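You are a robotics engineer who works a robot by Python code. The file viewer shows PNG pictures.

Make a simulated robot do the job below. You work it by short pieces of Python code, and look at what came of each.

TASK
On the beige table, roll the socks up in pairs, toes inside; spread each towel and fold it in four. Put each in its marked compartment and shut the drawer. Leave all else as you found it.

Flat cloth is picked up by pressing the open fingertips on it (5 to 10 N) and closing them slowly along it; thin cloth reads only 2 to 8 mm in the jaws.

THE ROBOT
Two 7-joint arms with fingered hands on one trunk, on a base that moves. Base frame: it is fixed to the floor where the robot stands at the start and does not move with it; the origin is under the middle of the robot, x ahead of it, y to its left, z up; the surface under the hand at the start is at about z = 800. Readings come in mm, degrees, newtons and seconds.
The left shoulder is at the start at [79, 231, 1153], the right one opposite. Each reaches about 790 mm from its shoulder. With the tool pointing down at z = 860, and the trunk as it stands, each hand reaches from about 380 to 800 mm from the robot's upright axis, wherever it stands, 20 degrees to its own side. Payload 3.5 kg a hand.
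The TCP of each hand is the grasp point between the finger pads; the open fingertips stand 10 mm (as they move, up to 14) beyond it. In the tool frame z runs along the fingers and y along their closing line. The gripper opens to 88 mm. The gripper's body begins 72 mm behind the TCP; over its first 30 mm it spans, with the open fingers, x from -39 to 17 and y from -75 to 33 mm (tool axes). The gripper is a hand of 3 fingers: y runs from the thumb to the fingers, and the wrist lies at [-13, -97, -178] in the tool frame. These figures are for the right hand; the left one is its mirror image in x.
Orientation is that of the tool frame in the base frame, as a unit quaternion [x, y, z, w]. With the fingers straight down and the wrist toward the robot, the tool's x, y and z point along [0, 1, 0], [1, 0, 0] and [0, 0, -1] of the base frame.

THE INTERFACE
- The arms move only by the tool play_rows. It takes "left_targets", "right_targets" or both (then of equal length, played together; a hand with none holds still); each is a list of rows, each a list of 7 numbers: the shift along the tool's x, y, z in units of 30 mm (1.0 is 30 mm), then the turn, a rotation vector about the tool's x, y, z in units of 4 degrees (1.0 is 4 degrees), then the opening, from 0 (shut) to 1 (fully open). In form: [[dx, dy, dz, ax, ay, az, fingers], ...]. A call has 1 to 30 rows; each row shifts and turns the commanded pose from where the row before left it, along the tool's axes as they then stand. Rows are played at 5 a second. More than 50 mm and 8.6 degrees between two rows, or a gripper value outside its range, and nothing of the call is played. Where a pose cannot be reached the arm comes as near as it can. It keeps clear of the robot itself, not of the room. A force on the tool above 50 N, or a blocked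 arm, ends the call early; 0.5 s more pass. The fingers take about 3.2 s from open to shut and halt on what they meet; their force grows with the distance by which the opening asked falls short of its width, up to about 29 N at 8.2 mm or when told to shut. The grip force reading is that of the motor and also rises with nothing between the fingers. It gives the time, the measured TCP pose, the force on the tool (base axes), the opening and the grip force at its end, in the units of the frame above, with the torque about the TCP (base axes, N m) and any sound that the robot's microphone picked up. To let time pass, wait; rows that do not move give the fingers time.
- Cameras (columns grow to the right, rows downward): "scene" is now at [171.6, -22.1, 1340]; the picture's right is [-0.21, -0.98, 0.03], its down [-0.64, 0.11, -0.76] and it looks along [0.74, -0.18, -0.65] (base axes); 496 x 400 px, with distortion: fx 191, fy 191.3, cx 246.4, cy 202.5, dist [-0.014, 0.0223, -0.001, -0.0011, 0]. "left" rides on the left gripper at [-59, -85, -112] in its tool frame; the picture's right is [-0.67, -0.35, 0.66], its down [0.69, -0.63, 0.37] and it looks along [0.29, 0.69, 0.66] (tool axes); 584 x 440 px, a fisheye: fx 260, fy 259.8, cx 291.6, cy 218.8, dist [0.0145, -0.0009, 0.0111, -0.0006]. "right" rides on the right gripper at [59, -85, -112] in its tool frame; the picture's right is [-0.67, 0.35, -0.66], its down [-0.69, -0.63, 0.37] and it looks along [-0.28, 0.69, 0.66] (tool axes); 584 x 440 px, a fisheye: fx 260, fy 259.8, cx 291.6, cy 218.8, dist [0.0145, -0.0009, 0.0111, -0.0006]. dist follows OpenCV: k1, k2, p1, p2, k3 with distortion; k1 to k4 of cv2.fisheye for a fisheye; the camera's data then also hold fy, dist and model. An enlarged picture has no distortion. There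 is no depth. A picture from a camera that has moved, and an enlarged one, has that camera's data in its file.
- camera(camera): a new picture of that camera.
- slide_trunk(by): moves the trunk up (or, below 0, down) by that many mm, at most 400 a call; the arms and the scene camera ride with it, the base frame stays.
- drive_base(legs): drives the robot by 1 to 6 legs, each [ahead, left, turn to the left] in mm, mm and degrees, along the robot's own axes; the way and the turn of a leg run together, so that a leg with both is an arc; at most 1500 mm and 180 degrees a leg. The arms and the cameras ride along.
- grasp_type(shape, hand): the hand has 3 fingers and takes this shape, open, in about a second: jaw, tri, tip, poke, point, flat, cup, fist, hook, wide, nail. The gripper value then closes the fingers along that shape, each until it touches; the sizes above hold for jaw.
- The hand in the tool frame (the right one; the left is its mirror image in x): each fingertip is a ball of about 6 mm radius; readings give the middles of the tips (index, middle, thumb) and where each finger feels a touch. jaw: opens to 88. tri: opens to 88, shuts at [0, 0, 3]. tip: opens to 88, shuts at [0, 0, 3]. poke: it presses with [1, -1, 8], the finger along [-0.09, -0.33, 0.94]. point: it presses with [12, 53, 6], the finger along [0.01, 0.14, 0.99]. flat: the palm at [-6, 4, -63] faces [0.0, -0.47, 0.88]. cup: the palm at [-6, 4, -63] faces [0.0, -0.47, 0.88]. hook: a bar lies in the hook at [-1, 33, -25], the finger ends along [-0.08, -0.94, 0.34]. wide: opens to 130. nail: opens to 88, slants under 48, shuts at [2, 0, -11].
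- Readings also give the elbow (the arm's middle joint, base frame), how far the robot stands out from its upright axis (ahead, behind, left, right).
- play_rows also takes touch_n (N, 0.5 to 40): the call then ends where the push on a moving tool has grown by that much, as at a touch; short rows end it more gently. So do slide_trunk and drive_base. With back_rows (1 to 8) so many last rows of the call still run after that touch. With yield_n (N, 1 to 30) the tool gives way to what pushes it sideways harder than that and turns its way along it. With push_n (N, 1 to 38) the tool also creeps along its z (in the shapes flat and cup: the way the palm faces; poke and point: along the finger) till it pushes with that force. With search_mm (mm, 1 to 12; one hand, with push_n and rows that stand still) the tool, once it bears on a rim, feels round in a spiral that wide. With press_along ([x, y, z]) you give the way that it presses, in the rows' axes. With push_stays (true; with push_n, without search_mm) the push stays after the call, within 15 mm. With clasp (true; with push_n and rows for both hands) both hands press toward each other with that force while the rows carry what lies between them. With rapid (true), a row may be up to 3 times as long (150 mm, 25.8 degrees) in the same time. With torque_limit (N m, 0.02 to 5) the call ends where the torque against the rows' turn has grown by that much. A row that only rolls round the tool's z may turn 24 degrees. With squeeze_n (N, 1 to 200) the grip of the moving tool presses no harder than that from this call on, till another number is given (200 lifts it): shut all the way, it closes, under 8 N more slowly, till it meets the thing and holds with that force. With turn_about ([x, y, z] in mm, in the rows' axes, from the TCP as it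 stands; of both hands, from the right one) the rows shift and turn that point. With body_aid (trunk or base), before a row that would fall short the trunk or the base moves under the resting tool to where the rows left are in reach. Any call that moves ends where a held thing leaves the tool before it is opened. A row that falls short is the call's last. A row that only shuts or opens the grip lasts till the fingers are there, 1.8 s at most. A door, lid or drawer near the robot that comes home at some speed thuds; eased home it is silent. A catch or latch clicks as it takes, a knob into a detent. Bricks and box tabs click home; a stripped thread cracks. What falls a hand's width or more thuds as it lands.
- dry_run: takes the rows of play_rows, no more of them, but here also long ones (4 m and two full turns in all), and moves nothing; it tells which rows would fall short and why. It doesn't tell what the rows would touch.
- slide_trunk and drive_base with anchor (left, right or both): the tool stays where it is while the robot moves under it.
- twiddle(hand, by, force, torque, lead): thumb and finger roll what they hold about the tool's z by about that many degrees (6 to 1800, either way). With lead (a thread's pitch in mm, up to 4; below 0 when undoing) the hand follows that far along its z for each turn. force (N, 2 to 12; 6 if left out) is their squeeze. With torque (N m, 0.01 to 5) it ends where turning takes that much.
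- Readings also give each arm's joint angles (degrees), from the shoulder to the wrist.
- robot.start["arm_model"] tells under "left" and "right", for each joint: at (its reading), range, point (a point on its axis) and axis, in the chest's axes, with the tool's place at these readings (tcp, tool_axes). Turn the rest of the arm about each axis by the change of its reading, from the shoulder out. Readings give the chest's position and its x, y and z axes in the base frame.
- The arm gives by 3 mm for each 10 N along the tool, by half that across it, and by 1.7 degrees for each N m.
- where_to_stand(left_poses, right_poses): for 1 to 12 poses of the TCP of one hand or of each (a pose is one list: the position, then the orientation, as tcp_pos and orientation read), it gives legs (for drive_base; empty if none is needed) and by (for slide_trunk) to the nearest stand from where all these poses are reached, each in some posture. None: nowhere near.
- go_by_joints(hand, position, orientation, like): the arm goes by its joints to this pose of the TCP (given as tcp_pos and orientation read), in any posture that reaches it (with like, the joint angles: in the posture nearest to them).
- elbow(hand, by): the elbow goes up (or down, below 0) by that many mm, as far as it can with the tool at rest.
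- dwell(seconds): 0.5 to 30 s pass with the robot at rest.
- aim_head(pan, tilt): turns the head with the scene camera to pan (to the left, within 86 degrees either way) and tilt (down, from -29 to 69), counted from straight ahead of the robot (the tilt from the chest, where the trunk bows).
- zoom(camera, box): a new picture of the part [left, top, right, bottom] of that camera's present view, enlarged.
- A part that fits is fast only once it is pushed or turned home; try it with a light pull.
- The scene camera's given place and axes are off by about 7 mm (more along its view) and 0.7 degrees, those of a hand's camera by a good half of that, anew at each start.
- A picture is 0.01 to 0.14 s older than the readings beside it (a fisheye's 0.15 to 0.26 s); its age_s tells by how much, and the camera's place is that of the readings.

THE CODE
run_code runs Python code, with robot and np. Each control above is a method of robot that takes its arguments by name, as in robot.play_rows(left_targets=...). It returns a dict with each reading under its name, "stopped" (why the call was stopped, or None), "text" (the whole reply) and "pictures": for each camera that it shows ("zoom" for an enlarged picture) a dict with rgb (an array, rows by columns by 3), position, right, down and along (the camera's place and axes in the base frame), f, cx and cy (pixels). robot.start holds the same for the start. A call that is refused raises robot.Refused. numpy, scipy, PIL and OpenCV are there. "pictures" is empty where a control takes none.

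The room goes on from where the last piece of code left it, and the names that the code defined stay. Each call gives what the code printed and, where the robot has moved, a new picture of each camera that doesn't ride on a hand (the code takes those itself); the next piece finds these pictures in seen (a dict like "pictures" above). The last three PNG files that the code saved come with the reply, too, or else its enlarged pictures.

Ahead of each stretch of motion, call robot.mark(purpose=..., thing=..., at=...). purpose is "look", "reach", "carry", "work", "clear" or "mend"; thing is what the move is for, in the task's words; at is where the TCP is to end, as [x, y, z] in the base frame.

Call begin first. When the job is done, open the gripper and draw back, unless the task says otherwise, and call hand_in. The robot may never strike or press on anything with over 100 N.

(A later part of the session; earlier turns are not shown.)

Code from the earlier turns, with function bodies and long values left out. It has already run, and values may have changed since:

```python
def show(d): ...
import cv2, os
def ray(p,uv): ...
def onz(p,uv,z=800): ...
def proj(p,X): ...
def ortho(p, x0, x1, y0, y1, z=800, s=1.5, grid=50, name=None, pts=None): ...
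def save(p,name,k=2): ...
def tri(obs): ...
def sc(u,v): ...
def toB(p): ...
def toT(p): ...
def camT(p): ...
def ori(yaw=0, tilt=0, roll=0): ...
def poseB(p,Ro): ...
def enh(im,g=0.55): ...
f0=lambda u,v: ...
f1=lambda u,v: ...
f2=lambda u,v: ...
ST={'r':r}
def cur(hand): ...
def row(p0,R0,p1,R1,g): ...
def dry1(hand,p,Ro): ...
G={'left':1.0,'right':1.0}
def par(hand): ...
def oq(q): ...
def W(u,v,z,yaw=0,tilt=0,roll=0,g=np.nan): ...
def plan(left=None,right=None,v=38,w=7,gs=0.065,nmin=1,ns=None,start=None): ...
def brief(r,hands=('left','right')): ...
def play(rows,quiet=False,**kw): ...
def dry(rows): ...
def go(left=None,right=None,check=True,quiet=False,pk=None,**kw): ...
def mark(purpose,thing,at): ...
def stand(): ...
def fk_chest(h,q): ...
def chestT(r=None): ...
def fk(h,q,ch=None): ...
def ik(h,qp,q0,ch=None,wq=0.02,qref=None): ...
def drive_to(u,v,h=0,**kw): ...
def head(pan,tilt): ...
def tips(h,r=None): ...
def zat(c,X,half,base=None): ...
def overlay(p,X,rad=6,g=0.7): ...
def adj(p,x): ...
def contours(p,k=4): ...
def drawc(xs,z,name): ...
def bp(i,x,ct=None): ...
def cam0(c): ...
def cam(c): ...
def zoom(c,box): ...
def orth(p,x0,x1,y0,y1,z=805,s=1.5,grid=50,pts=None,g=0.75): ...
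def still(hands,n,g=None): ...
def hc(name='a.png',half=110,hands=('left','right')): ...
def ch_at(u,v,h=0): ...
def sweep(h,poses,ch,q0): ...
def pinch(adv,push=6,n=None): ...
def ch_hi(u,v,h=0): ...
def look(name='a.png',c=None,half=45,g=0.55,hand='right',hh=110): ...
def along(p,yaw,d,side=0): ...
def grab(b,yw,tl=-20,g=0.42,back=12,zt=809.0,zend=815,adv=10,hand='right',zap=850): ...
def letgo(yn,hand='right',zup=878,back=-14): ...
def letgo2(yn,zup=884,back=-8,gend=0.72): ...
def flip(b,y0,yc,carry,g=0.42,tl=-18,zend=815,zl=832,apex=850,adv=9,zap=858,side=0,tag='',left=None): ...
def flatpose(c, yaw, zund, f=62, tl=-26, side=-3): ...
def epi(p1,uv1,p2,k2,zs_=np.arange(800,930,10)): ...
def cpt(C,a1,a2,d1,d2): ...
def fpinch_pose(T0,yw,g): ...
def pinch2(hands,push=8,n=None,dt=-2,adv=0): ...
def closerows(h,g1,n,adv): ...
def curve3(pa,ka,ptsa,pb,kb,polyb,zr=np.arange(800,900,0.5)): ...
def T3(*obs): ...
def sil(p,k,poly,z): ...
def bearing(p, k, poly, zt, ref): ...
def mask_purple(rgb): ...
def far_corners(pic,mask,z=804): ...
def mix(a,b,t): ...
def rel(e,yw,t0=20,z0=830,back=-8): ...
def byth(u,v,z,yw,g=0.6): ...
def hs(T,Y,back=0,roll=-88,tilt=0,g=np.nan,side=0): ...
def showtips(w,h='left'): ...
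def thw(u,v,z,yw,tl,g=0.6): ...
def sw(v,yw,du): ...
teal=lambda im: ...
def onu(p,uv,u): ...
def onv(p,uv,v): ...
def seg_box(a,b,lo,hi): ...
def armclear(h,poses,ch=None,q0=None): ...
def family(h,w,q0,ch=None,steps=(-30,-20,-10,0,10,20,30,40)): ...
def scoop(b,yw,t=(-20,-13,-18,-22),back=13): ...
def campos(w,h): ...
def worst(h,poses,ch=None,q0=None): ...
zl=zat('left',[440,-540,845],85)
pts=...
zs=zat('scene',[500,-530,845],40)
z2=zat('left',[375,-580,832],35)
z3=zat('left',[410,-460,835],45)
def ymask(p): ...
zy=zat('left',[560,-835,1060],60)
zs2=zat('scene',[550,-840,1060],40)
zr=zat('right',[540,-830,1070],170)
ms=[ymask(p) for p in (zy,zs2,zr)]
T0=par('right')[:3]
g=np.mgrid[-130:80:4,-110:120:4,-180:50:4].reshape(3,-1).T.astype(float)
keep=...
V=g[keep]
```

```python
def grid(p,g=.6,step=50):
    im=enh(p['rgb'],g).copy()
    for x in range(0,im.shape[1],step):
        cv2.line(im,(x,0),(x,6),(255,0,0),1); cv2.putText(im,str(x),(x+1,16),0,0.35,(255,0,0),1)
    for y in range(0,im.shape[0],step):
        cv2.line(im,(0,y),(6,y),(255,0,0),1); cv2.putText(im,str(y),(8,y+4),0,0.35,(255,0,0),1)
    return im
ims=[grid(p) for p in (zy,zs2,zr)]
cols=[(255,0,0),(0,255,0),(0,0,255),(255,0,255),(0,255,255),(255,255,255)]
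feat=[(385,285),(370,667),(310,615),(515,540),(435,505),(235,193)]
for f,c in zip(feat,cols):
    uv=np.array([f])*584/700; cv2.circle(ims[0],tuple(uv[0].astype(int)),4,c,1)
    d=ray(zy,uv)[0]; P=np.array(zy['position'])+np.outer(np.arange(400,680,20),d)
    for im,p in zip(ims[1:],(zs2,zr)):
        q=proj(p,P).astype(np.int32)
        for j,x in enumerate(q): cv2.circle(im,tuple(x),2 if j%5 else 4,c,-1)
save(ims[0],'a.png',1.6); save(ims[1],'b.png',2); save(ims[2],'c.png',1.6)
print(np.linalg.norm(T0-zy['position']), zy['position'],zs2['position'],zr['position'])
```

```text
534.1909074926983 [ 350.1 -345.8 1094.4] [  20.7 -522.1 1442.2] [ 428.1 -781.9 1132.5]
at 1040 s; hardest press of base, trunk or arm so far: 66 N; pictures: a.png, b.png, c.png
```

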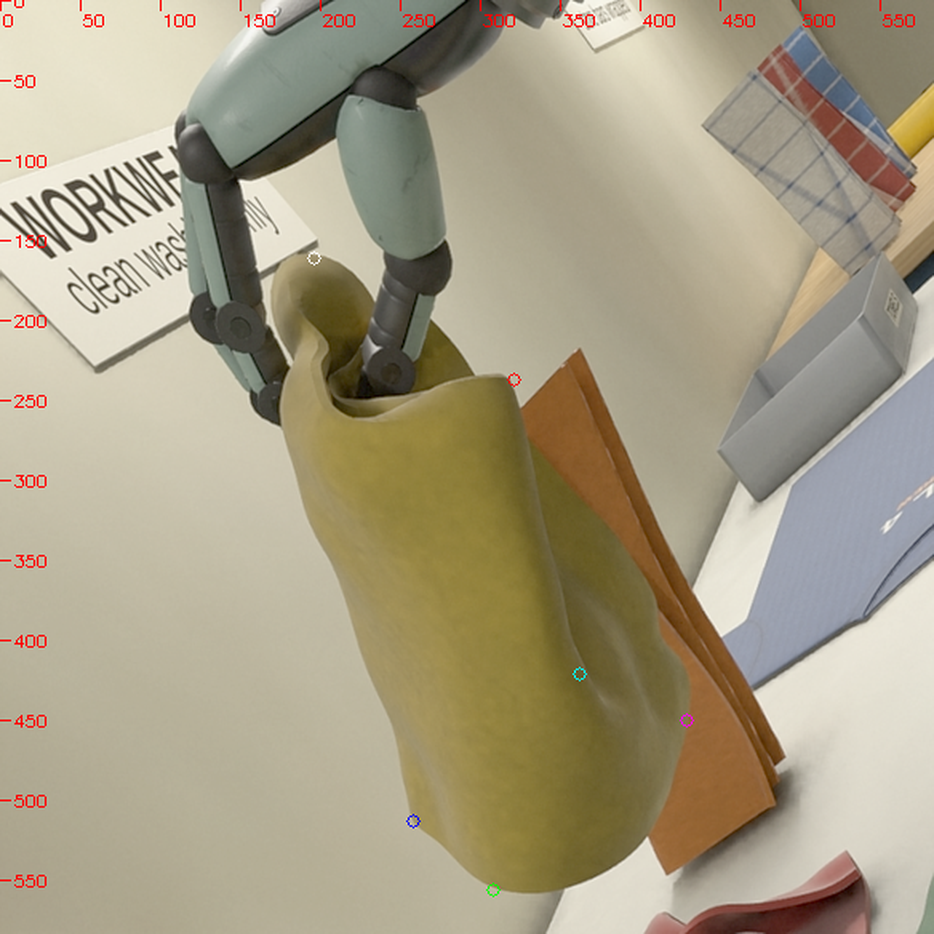

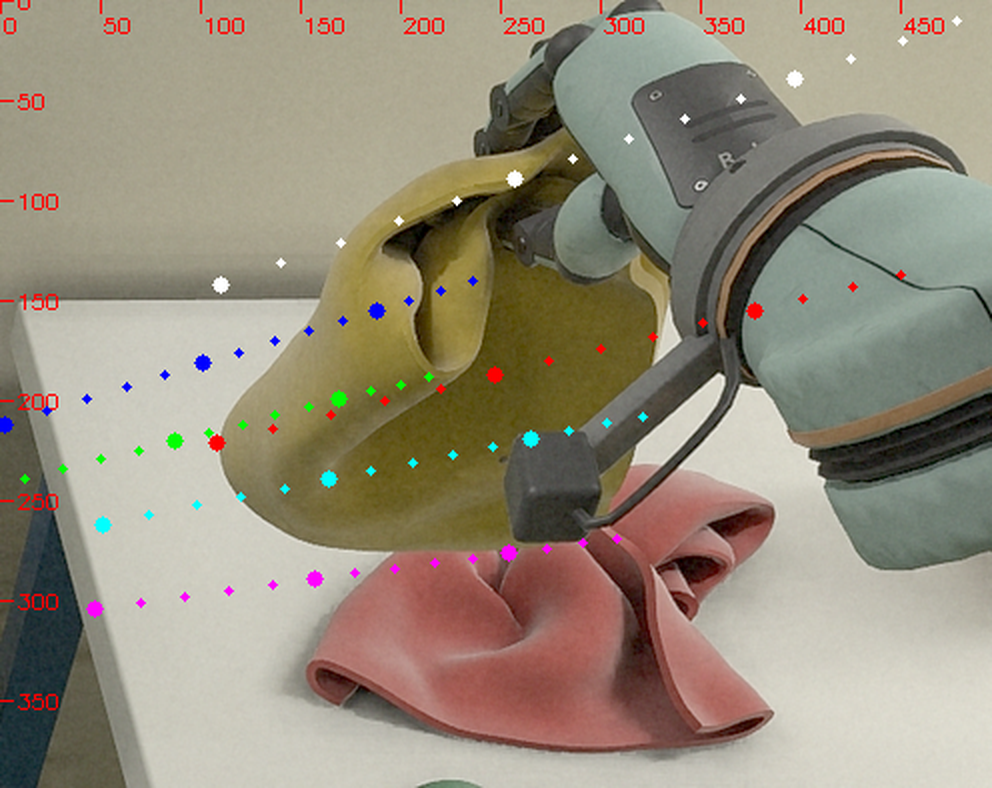

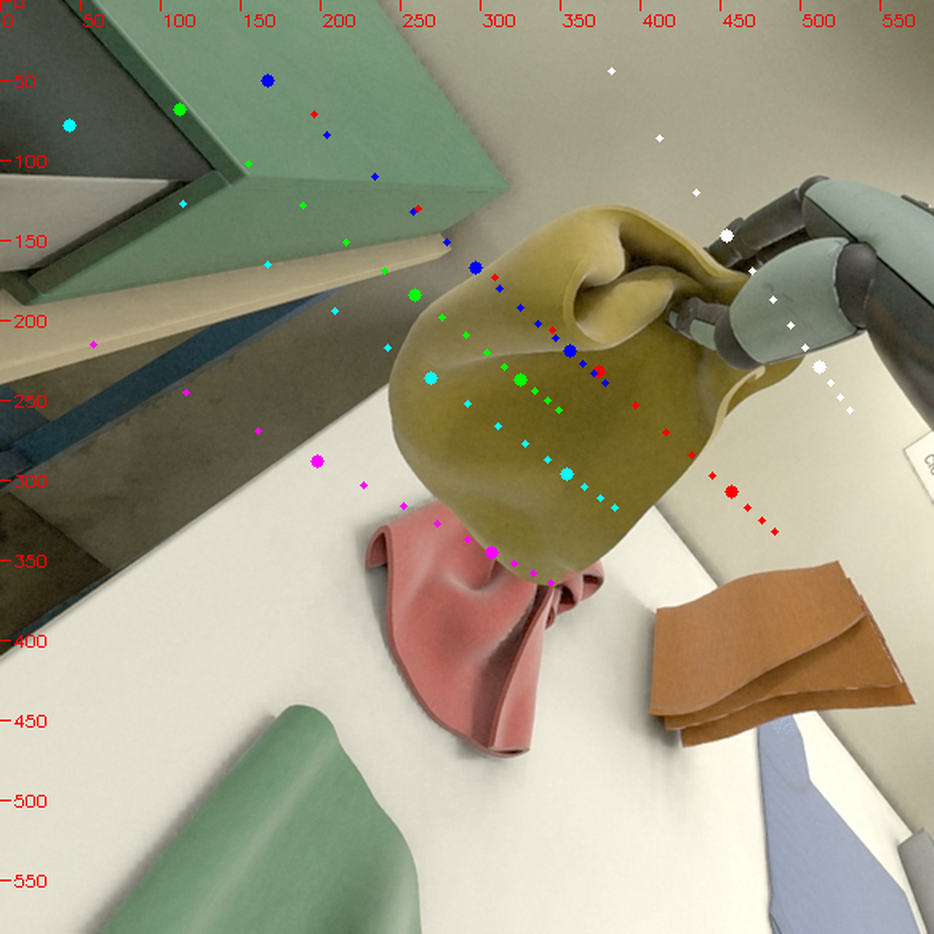

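```python
for nm,f,rgs in [('red',feat[0],[482]),('green',feat[1],[500,520,540]),('blue',feat[2],[530,560,600,640]),('mag',feat[3],[600,630,655]),('cyan',feat[4],[490,505]),('white',feat[5],[540,570,590])]:
    d=ray(zy,np.array([f])*584/700)[0]
    print(nm,[(np.array(zy['position'])+d*r_-T0).round(0) for r_ in rgs])
# draw a vertical and horizontal reference in the left view
im=enh(zy['rgb'],.6).copy()
for a,b,c in [([0,0,0],[0,0,-150],(255,0,0)),([0,0,0],[-100,0,0],(0,255,0)),([0,60,0],[0,60,-150],(0,0,255)),([0,-60,0],[0,-60,-150],(255,0,255))]:
    q=proj(zy,np.array([T0+a,T0+b])).astype(int); cv2.line(im,tuple(q[0]),tuple(q[1]),c,1)
save(im,'a.png',1.6)
z5=zat('left',T0+[10,20,-120],25); save(enh(z5['rgb'],.7),'b.png',1.5)
```

```text
red [array([-57.,  33., -26.])]
green [array([  42.,   71., -120.]), array([  53.,   55., -124.]), array([  63.,   38., -128.])]
blue [array([ 62.,  43., -93.]), array([ 78.,  18., -97.]), array([ 100.,  -15., -102.]), array([ 121.,  -49., -107.])]
mag [array([   7.,  -55., -146.]), array([  19.,  -82., -153.]), array([  28., -105., -158.])]
cyan [array([-19.,  45., -93.]), array([-12.,  31., -95.])]
white [array([-18., -11.,  33.]), array([ -7., -39.,  36.]), array([  0., -58.,  38.])]
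at 1040 s; hardest press of base, trunk or arm so far: 66 N; pictures: a.png, b.png
```

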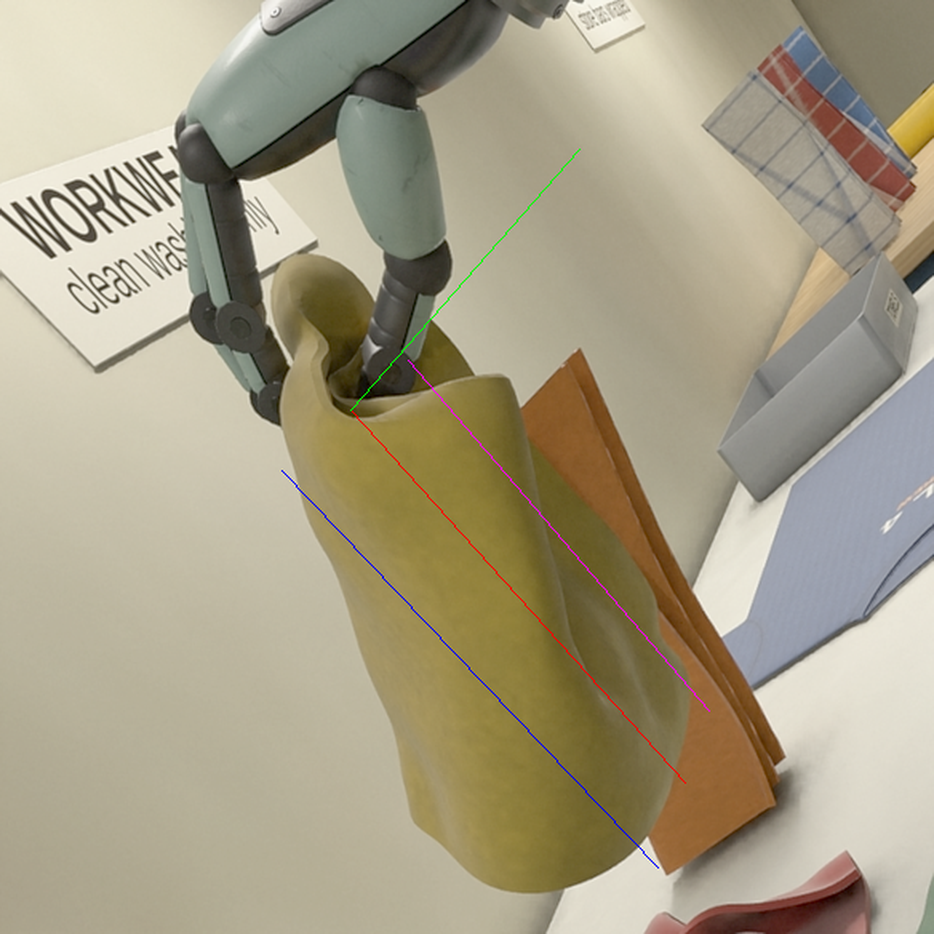

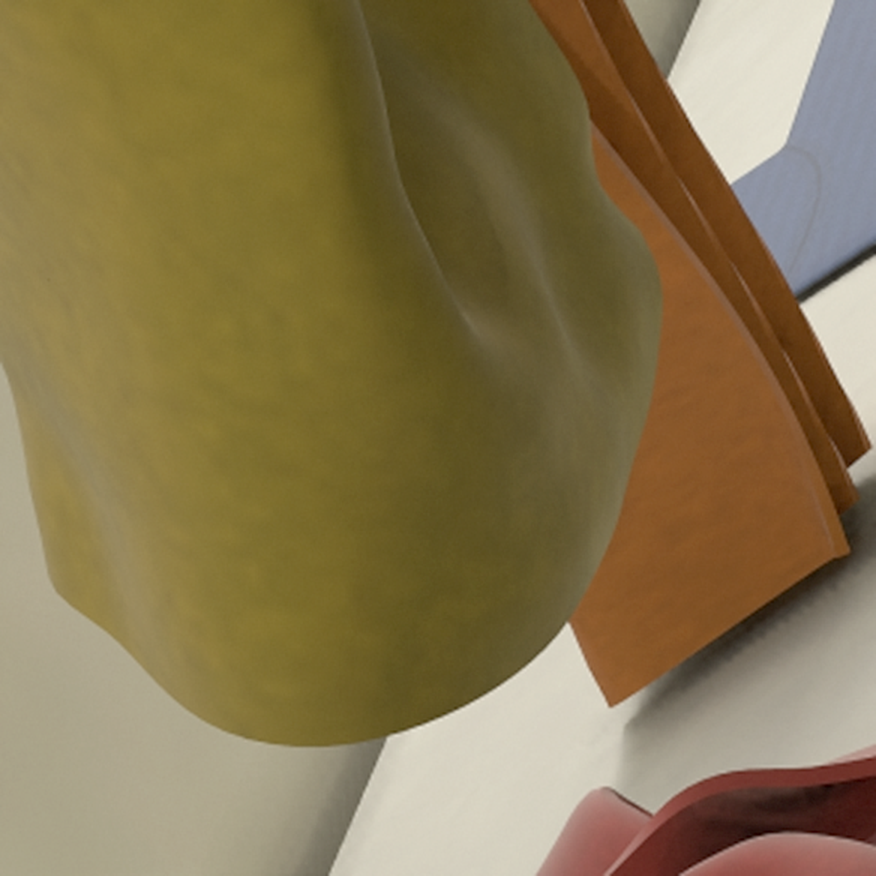

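```python
for yw,tl,rl in [(-78,0,-15),(-78,0,15),(-85,0,-18),(-70,0,-18),(-78,5,-18)]:
    w=W(398,-538,843,yw,tl,rl,0.1)
    print(yw,tl,rl,'cam',campos(w,'left').round(0),'tips',showtips(w).tolist())
    worst('left',[w])
    print(dry(plan(left=[W(420,-500,930,yw,tl,rl,0.3),w,w+[-4,-28,0,0,0,0,0]])))
```

```text
-78 0 -15 cam [ 353. -461.  966.] tips [[394.8, -549.3, 841.9], [407.9, -546.5, 837.8], [395.3, -527.9, 841.1]]
[ 398. -538.  843.  -78.    0.  -15.] err 0.0 d 542 el [ 220. -254. 1082.] wr [ 435. -431. 1011.] clear 94 worst 75 hand 73
(True, 'every row is in reach')
-78 0 15 cam [ 296. -473.  936.] tips [[396.1, -549.0, 839.3], [409.4, -546.2, 842.4], [396.3, -527.7, 841.1]]
[ 398. -538.  843.  -78.    0.   15.] err 0.0 d 471 el [ 183. -215. 1047.] wr [ 345. -450. 1018.] clear 78 worst 75 hand 24
(True, 'every row is in reach')
-85 0 -18 cam [ 369. -455.  968.] tips [[393.4, -548.8, 842.2], [406.5, -547.7, 837.4], [396.5, -527.7, 841.1]]
[ 398. -538.  843.  -85.    0.  -18.] err 0.1 d 563 el [ 225. -284. 1088.] wr [ 456. -436. 1008.] clear 99 worst 82 hand 83
(True, 'every row is in reach')
-70 0 -18 cam [ 349. -465.  968.] tips [[396.4, -549.7, 842.2], [408.7, -545.2, 837.4], [393.9, -528.4, 841.1]]
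[ 398. -538.  843.  -70.    0.  -18.] err 0.0 d 536 el [ 216. -243. 1079.] wr [ 428. -424. 1008.] clear 89 worst 70 hand 70
(True, 'every row is in reach')
-78 5 -18 cam [ 364. -469.  974.] tips [[394.4, -549.1, 841.3], [407.3, -546.3, 836.5], [395.5, -527.8, 842.0]]
[ 398. -538.  843.  -78.    5.  -18.] err 0.0 d 556 el [ 228. -278. 1092.] wr [ 449. -444. 1016.] clear 104 worst 84 hand 80
(True, 'every row is in reach')
at 1040 s; hardest press of base, trunk or arm so far: 66 N; pictures: scene
```

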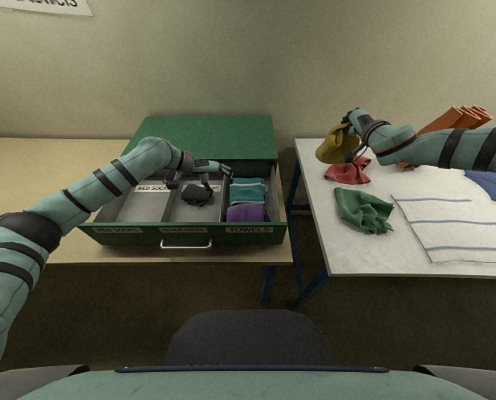

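```python
w0=W(393,-533,851,-75,4,-16,0.14)
mark('reach','purple towel (smooth its top layer)',w0)
go(left=[W(410,-500,925,-73,-2,-13,0.35),W(395,-531,868,-75,4,-16,0.16),w0],v=[28,24,8])
r=robot.dwell(seconds=0.5); ST['r']=r; brief(r,('left',))
print(showtips(par('left')))
zl=zat('left',[400,-540,836],110); save(enh(zl['rgb'],.65),'a.png',1.7)
```

```text
t=1042.7 stop=None
 left [ 393.4 -533.1  850.6  -74.9    4.   -16. ] F=[1.1 1.1 2.1] w=10.3 gf=0.1 el=[ 224. -243. 1093.]
  | left joints allow a turn about the tool's z of: [30.0, -150.0]
  | hardest press of base, trunk or arm so far: 66 N
  | stops so far: 1
t=1043.2 stop=None
 left [ 393.4 -533.2  850.8  -74.9    3.8  -15.9] F=[1.1 1.1 2.1] w=10.8 gf=0.0 el=[ 224. -243. 1093.]
  | left_mean force: [1.24, 0.98, 2.09]
  | right_mean force: [2.45, -0.57, -1.58]
  | hardest press of base, trunk or arm so far: 66 N
  | stops so far: 1
[[ 391.  -546.2  849. ]
 [ 403.8 -542.7  844.7]
 [ 389.9 -521.4  849.7]]
at 1043 s; hardest press of base, trunk or arm so far: 66 N; pictures: scene, a.png
```

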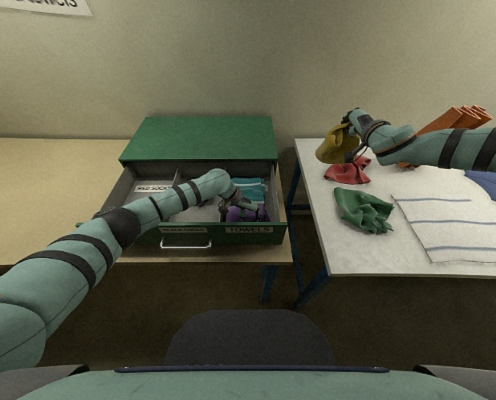

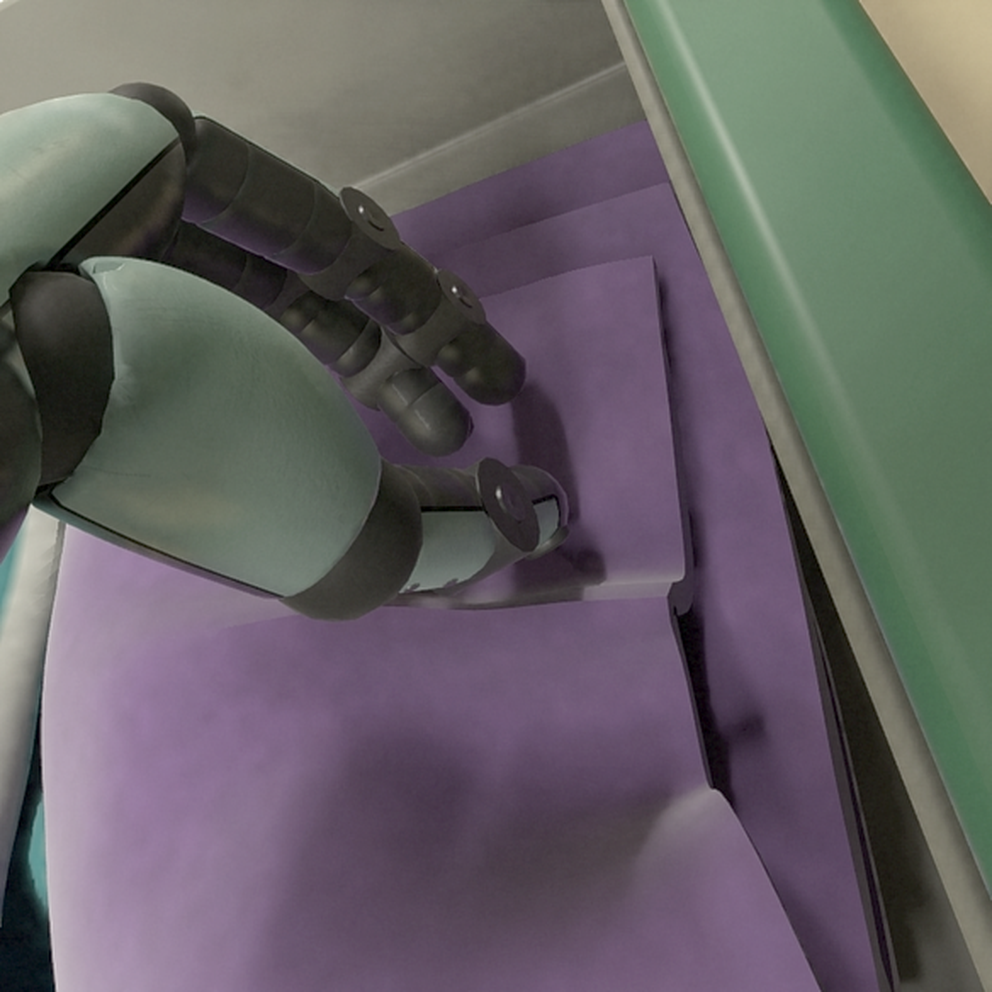

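```python
print(tri([(z2,np.array([[682,545]])/1.8),(zl,np.array([[653,256]])/1.7)]))
print(tri([(z2,np.array([[705,414]])/1.8),(zl,np.array([[667,183]])/1.7)]))
print(tri([(z2,np.array([[708,1022]])/1.8),(zl,np.array([[668,597]])/1.7)]))
print(tri([(z3,np.array([[680,180]])/1.8),(zl,np.array([[718,790]])/1.7)]))
```

```text
(array([ 359.8, -560.3,  841.8]), [1.101456539729835, 1.1014565397297904])
(array([ 352.9, -574.2,  842.3]), [1.0082846730917197, 1.0082846730917694])
(array([ 371.8, -498.2,  859.4]), [0.1317602719537317, 0.13176027195365048])
(array([ 372.6, -475.9,  856.7]), [0.47397629312392825, 0.4739762931237787])
at 1043 s; hardest press of base, trunk or arm so far: 66 N; pictures: none, as the robot has not moved
```

```python
w1=w0+[0,-1,-6,0,0,0,0]; w2=w1+[-2,-13,0,0,0,0,0]
mark('work','purple towel (smooth its top layer)',w2)
go(left=[w1,w2],v=[3,5])
zl=zat('left',[400,-540,836],110); save(enh(zl['rgb'],.65),'a.png',1.7)
```

```text
t=1044.7 stop=None
 left [ 390.9 -547.5  844.9  -75.2    4.4  -16. ] F=[0.5 3.  2.8] w=11.2 gf=0.1 el=[ 227. -257. 1095.]
  | left joints allow a turn about the tool's z of: [30.0, -140.0]
  | hardest press of base, trunk or arm so far: 66 N
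  | stops so far: 1
at 1045 s; hardest press of base, trunk or arm so far: 66 N; pictures: scene, a.png
```

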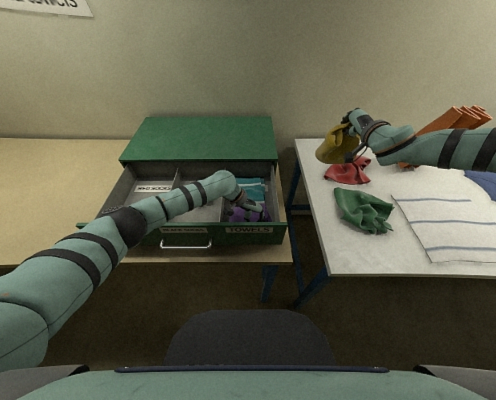

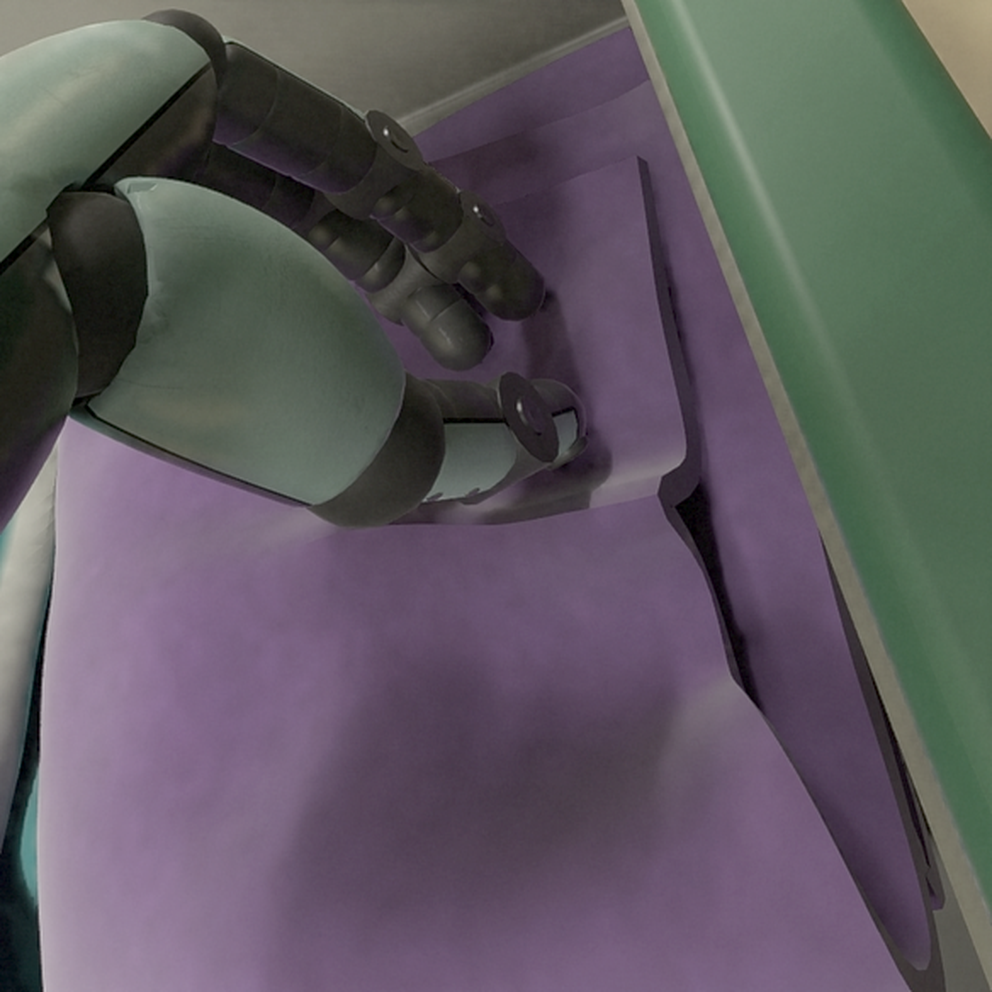

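```python
for k,v,zz in [('c1',(640,157),841),('c2 edge',(645,80),836),('c4 edge',(625,27),828),('wall',(620,18),822),('pleat',(660,490),856),('tube end',(925,968),840),('spine',(55,500),853)]:
    print(k,onz(zl,np.array([v])/1.7,zz)[0].round(0))
zs=zat('scene',[480,-540,845],40); save(enh(zs['rgb'],.7),'a.png',2.4)
l=cam('left'); save(enh(l['rgb'],.6),'b.png',2)
```

```text
c1 [ 361. -578.  841.]
c2 edge [ 356. -599.  836.]
c4 edge [ 356. -622.  828.]
wall [ 357. -631.  822.]
pleat [ 371. -515.  856.]
tube end [ 361. -461.  840.]
spine [ 485. -548.  853.]
at 1045 s; hardest press of base, trunk or arm so far: 66 N; pictures: a.png, b.png
```

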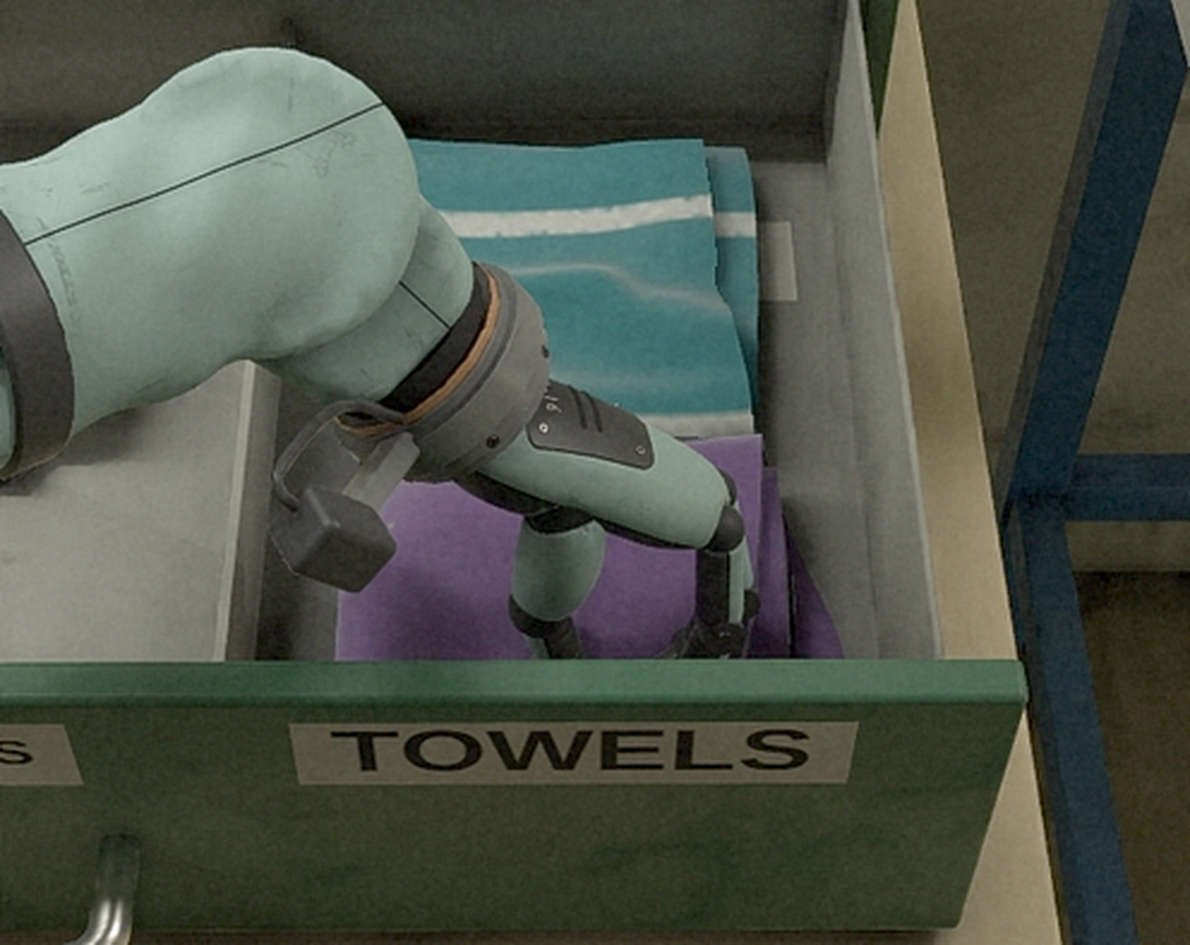

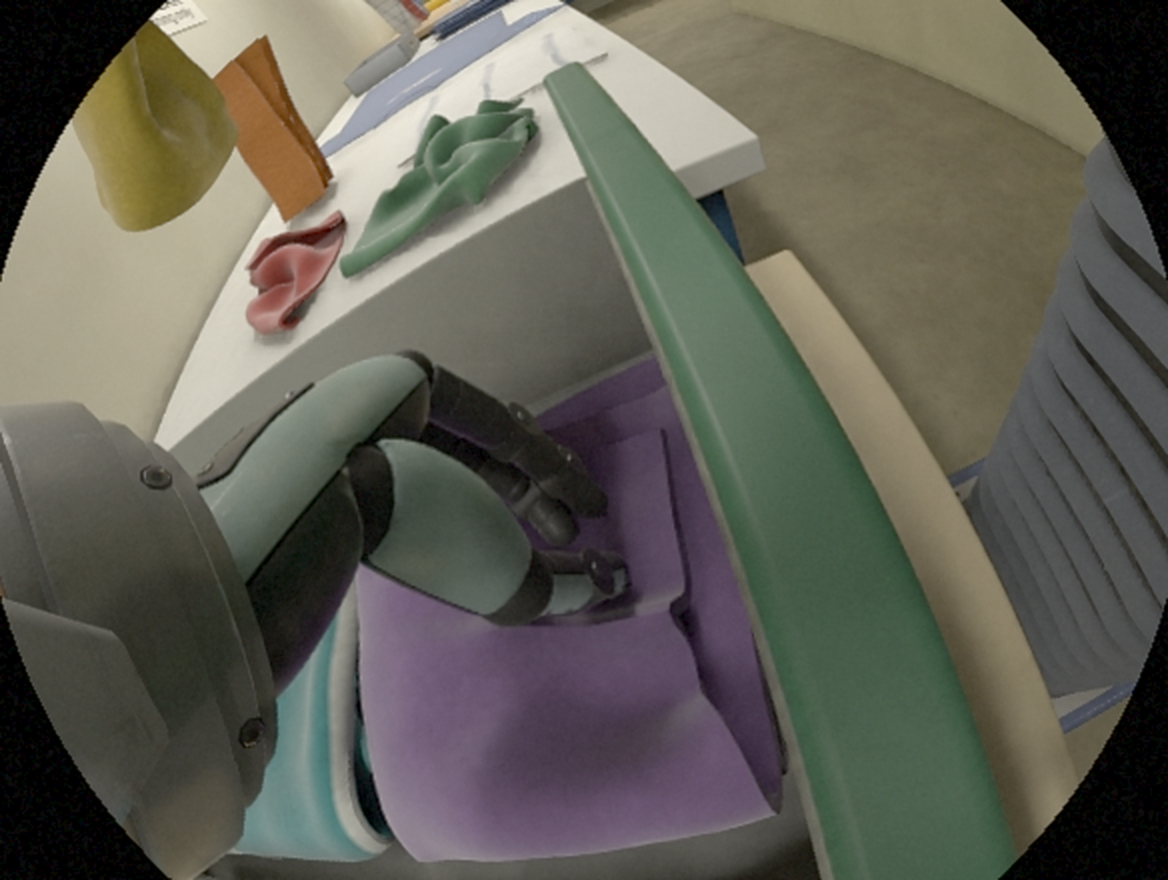

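```python
w3=w2+[0,-0.5,2.6,0,0,0,0]; w4=w3+[-1,-17,0.6,0,0,0,0]
mark('work','purple towel (smooth its top layer)',w4)
go(left=[w3,w4],v=[2.6,5])
zl=zat('left',[400,-555,836],110); save(enh(zl['rgb'],.65),'a.png',1.7)
```

```text
t=1046.1 stop=None
 left [ 389.5 -564.2  848.5  -74.8    4.   -16.1] F=[0.3 2.6 2.2] w=11.9 gf=0.1 el=[ 228. -268. 1095.]
  | left joints allow a turn about the tool's z of: [30.0, -130.0]
  | hardest press of base, trunk or arm so far: 66 N
  | stops so far: 1
at 1046 s; hardest press of base, trunk or arm so far: 66 N; pictures: scene, a.png
```

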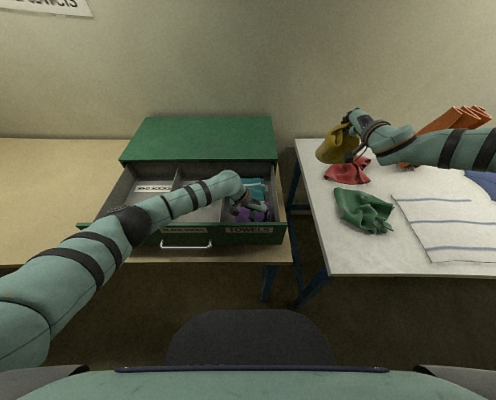

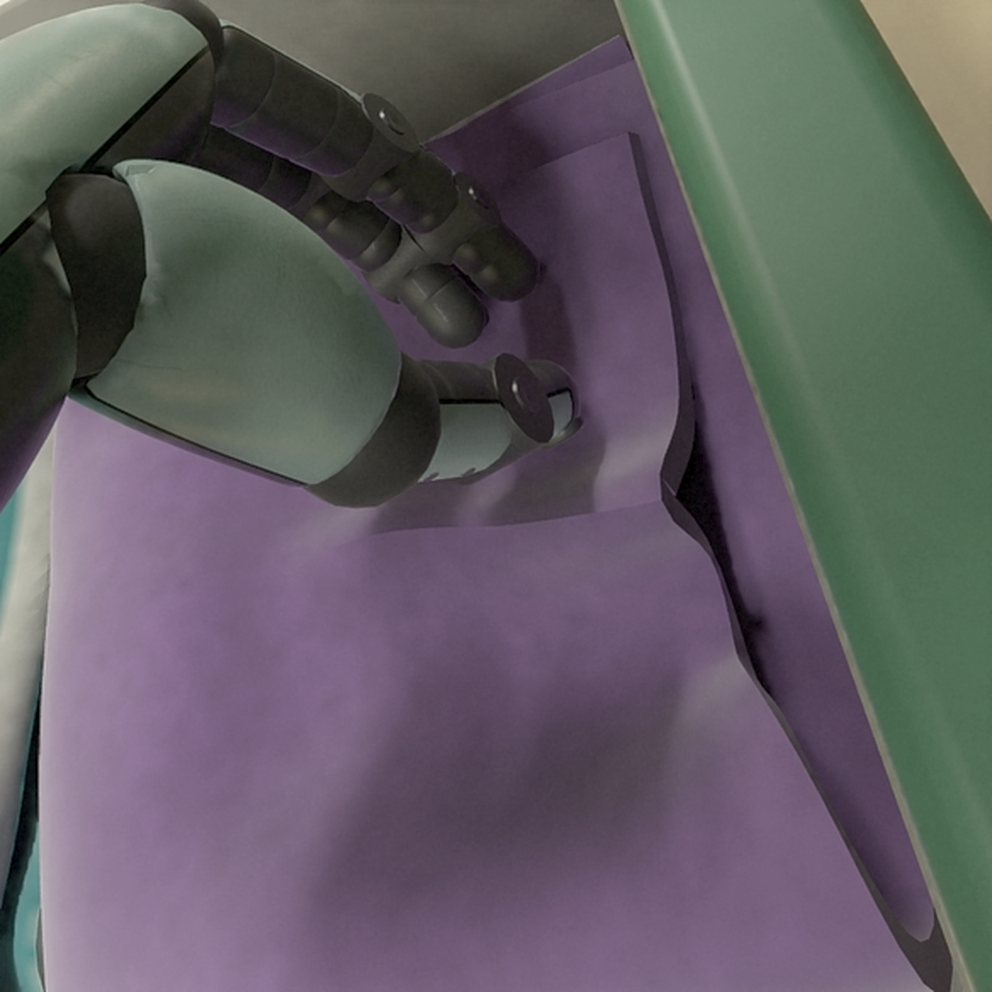

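```python
for k,v,zz in [('c1',(628,132),841),('c2 edge',(632,60),836),('c4',(620,37),828),('pleat',(660,495),853),('tube end',(925,940),840),('spine',(50,500),853)]:
    print(k,onz(zl,np.array([v])/1.7,zz)[0].round(0))
zq=zat('left',[375,-612,834],35); save(enh(zq['rgb'],.55),'a.png',1.5)
```

```text
c1 [ 361. -600.  841.]
c2 edge [ 356. -621.  836.]
c4 [ 358. -635.  828.]
pleat [ 371. -530.  853.]
tube end [ 358. -478.  840.]
spine [ 487. -562.  853.]
at 1046 s; hardest press of base, trunk or arm so far: 66 N; pictures: a.png
```

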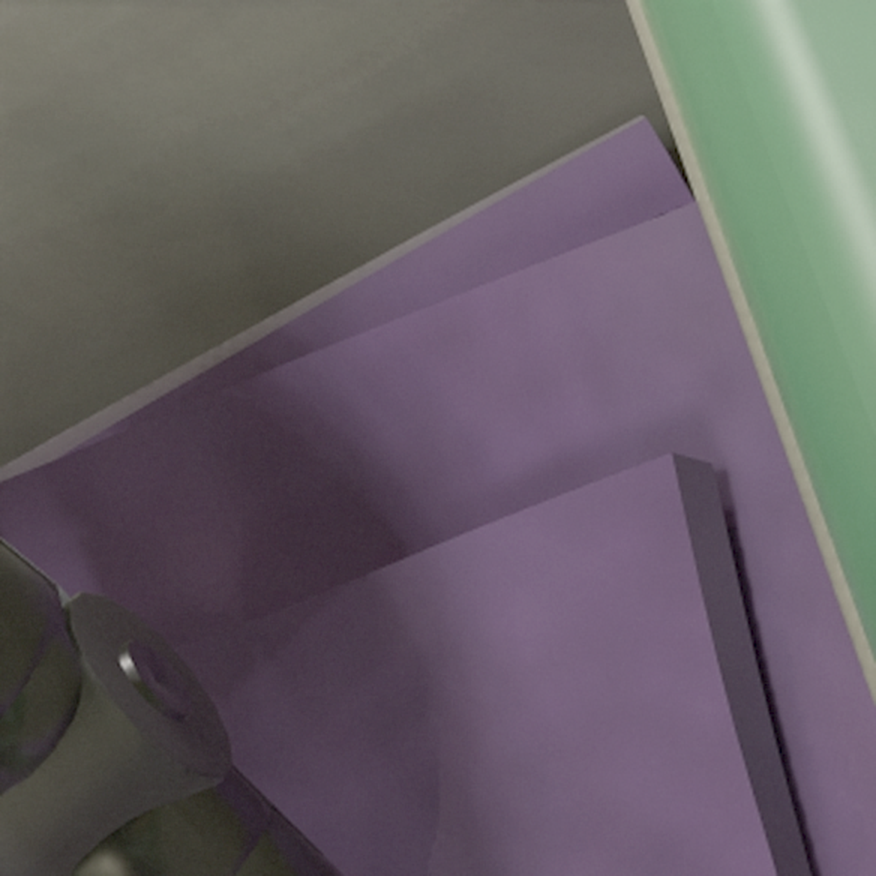

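```python
wl=par('left')
L=[wl+[0,0,25,0,0,0,0], W(410,-500,960,-72,-2,-12,0.2), W(440,-330,1020,-65,-16,-4,0.5), W(450,-250,1010,-62,-22,0,0.6)]
r0=par('right')
Rr=[r0.copy(), W(572,-800,1115,5,-42,-12), W(580,-600,1098,1,-42,-12), W(585,-518,1035,0,-42,-12)]
for w in Rr: w[6]=0
print(dry(plan(left=L,right=Rr)))
q=worst('right',[Rr[-1],W(560,-525,960,0,-35,-12),W(520,-540,910,0,-22,-10),W(485,-555,874,0,-12,-6)])
print([campos(w,'right').round(0) for w in [W(560,-525,960,0,-35,-12),W(520,-540,910,0,-22,-10),W(485,-555,874,0,-12,-6)]])
worst('left',L)
print(G, r0)
```

```text
(True, 'every row is in reach')
[ 585. -518. 1035.    0.  -42.  -12.] err 0.0 d 511 el [ 267. -760. 1188.] wr [ 394. -516. 1104.] clear 169 worst 141 hand 182
[ 560. -525.  960.    0.  -35.  -12.] err 0.0 d 516 el [ 257. -757. 1155.] wr [ 379. -519. 1051.] clear 114 worst 104 hand 124
[ 520. -540.  910.    0.  -22.  -10.] err 0.0 d 504 el [ 251. -774. 1141.] wr [ 364. -530. 1039.] clear 100 worst 93 hand 93
[ 485. -555.  874.    0.  -12.   -6.] err 0.0 d 491 el [ 245. -797. 1130.] wr [ 353. -552. 1028.] clear 88 worst 84 hand 68
[array([ 426., -458.,  990.]), array([ 399., -469.,  971.]), array([ 379., -487.,  959.])]
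[ 390. -564.  874.  -75.    4.  -16.] err 0.0 d 532 el [ 235. -262. 1106.] wr [ 428. -466. 1047.] clear 125 worst 100 hand 68
[ 410. -500.  960.  -72.   -2.  -12.] err 0.0 d 481 el [ 229. -177. 1140.] wr [ 424. -387. 1128.] clear 192 worst 139 hand 128
[ 440. -330. 1020.  -65.  -16.   -4.] err 0.0 d 452 el [ 144.  -63. 1146.] wr [ 401. -192. 1163.] clear 218 worst 155 hand 173
[ 450. -250. 1010.  -62.  -22.    0.] err 0.0 d 473 el [ 107.  -46. 1129.] wr [ 388. -106. 1139.] clear 197 worst 151 hand 158
{'left': 0.14, 'right': 0.0} [ 569.9 -833.  1117.5    5.7  -42.   -12.1    0. ]
at 1046 s; hardest press of base, trunk or arm so far: 66 N; pictures: scene
```

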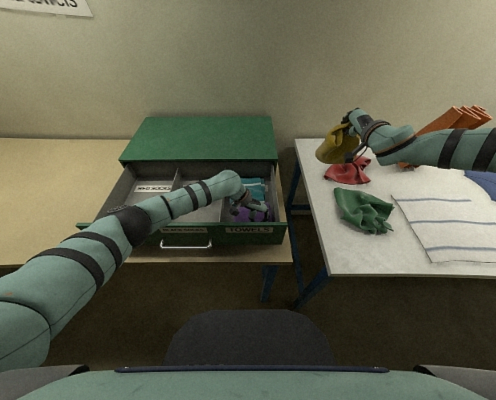

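```python
L=[wl+[0,0,25,0,0,0,0], W(410,-500,960,-72,-2,-12,0.2), W(445,-340,1020,-58,-16,-4,0.5), W(470,-262,1005,-48,-22,0,0.6)]
mark('carry','yellow towel',Rr[-1])
go(left=L,right=Rr,v=[14,32,34,24])
def two(name='a.png',c=(560,-530,920),hl=75,hs_=48):
    global zL,zS
    zL=zat('left',c,hl); zS=zat('scene',c,hs_)
    a=cv2.resize(enh(zS['rgb'],.7),None,fx=584/zS['rgb'].shape[0],fy=584/zS['rgb'].shape[0],interpolation=cv2.INTER_CUBIC)
    save(np.hstack([enh(zL['rgb'],.7),a[:584]]),name,1.2)
two(c=(570,-530,930))
rr=cam('right'); save(enh(rr['rgb'],.7),'b.png',1.8)
```

```text
t=1050.5 stop=None
 left [ 470.7 -261.3 1004.3  -48.3  -22.3    0. ] F=[0.7 3.5 1.3] w=53.7 gf=0.0 el=[ 103.  -38. 1142.]
 right [ 584.9 -517.8 1034.8   -0.1  -42.   -12.3] F=[ 0.8  0.6 -1. ] w=5.3 gf=28.8 el=[ 270. -757. 1208.]
  | left joints allow a turn about the tool's z of: [220.0, -10.0]
  | right joints allow a turn about the tool's z of: [60.0, -130.0]
  | hardest press of base, trunk or arm so far: 66 N
  | stops so far: 1
at 1051 s; hardest press of base, trunk or arm so far: 66 N; pictures: scene, a.png, b.png
```

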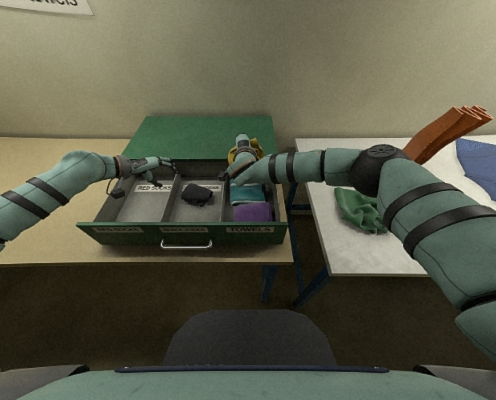

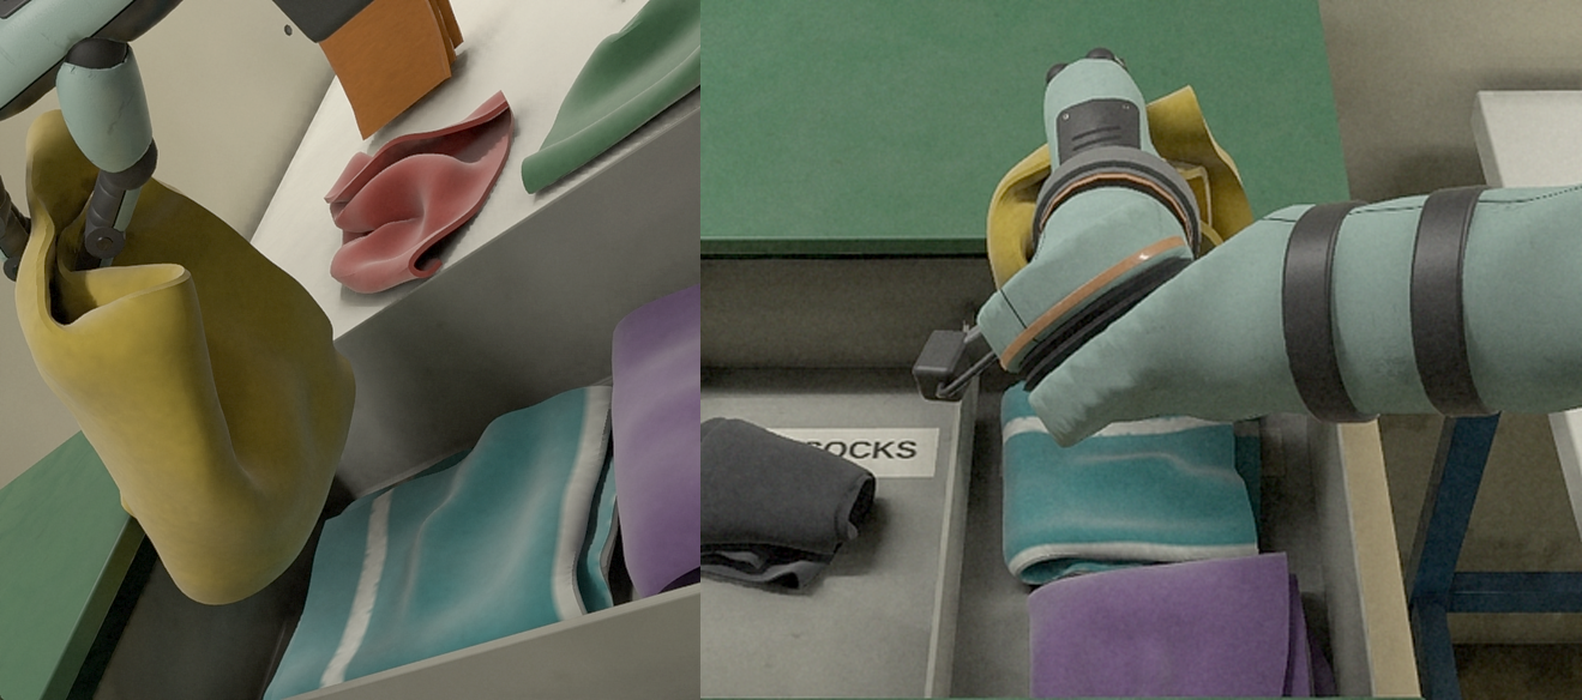

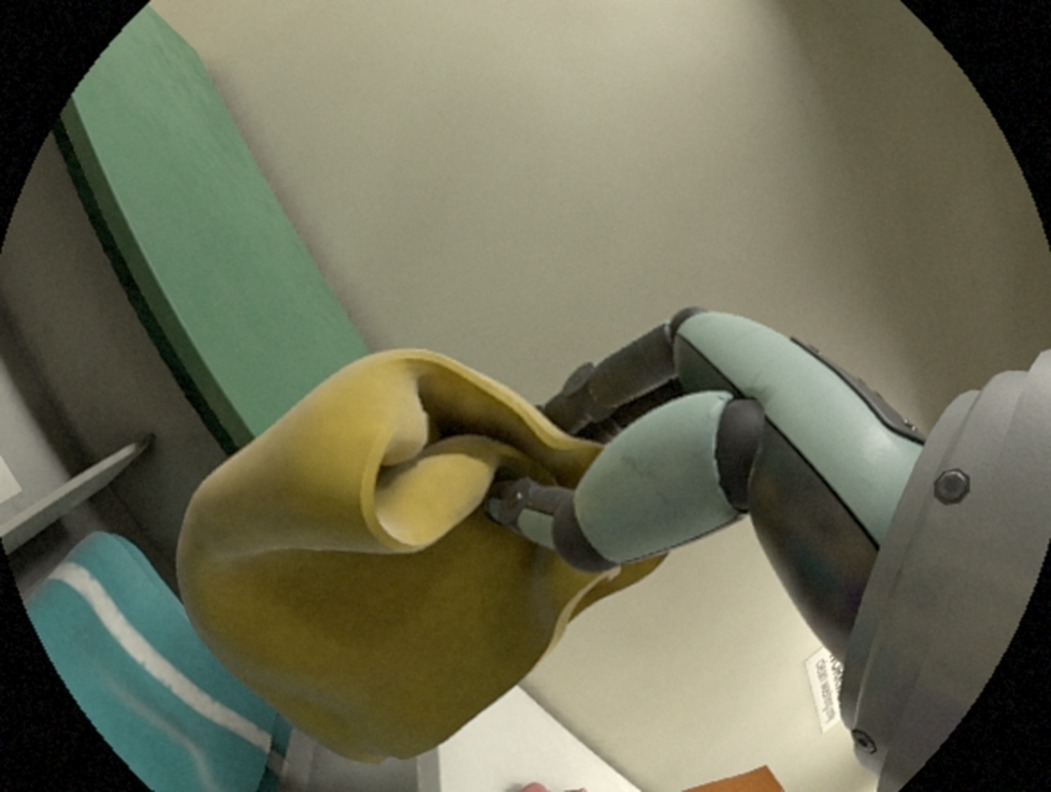

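```python
w=W(548,-524,962,0,-36,-12,0)
mark('carry','yellow towel',w)
go(right=[W(580,-518,1000,0,-42,-12,0),w],v=12)
two(c=(570,-530,900))
rr=cam('right'); save(enh(rr['rgb'],.7),'b.png',1.8)
```

```text
t=1052.9 stop=None
 right [ 548.6 -523.4  962.3   -0.2  -36.2  -11.9] F=[ 0.4 -0.4 -1.6] w=4.2 gf=29.1 el=[ 262. -761. 1169.]
  | right joints allow a turn about the tool's z of: [70.0, -140.0]
  | hardest press of base, trunk or arm so far: 66 N
  | stops so far: 1
at 1054 s; hardest press of base, trunk or arm so far: 66 N; pictures: scene, a.png, b.png
```

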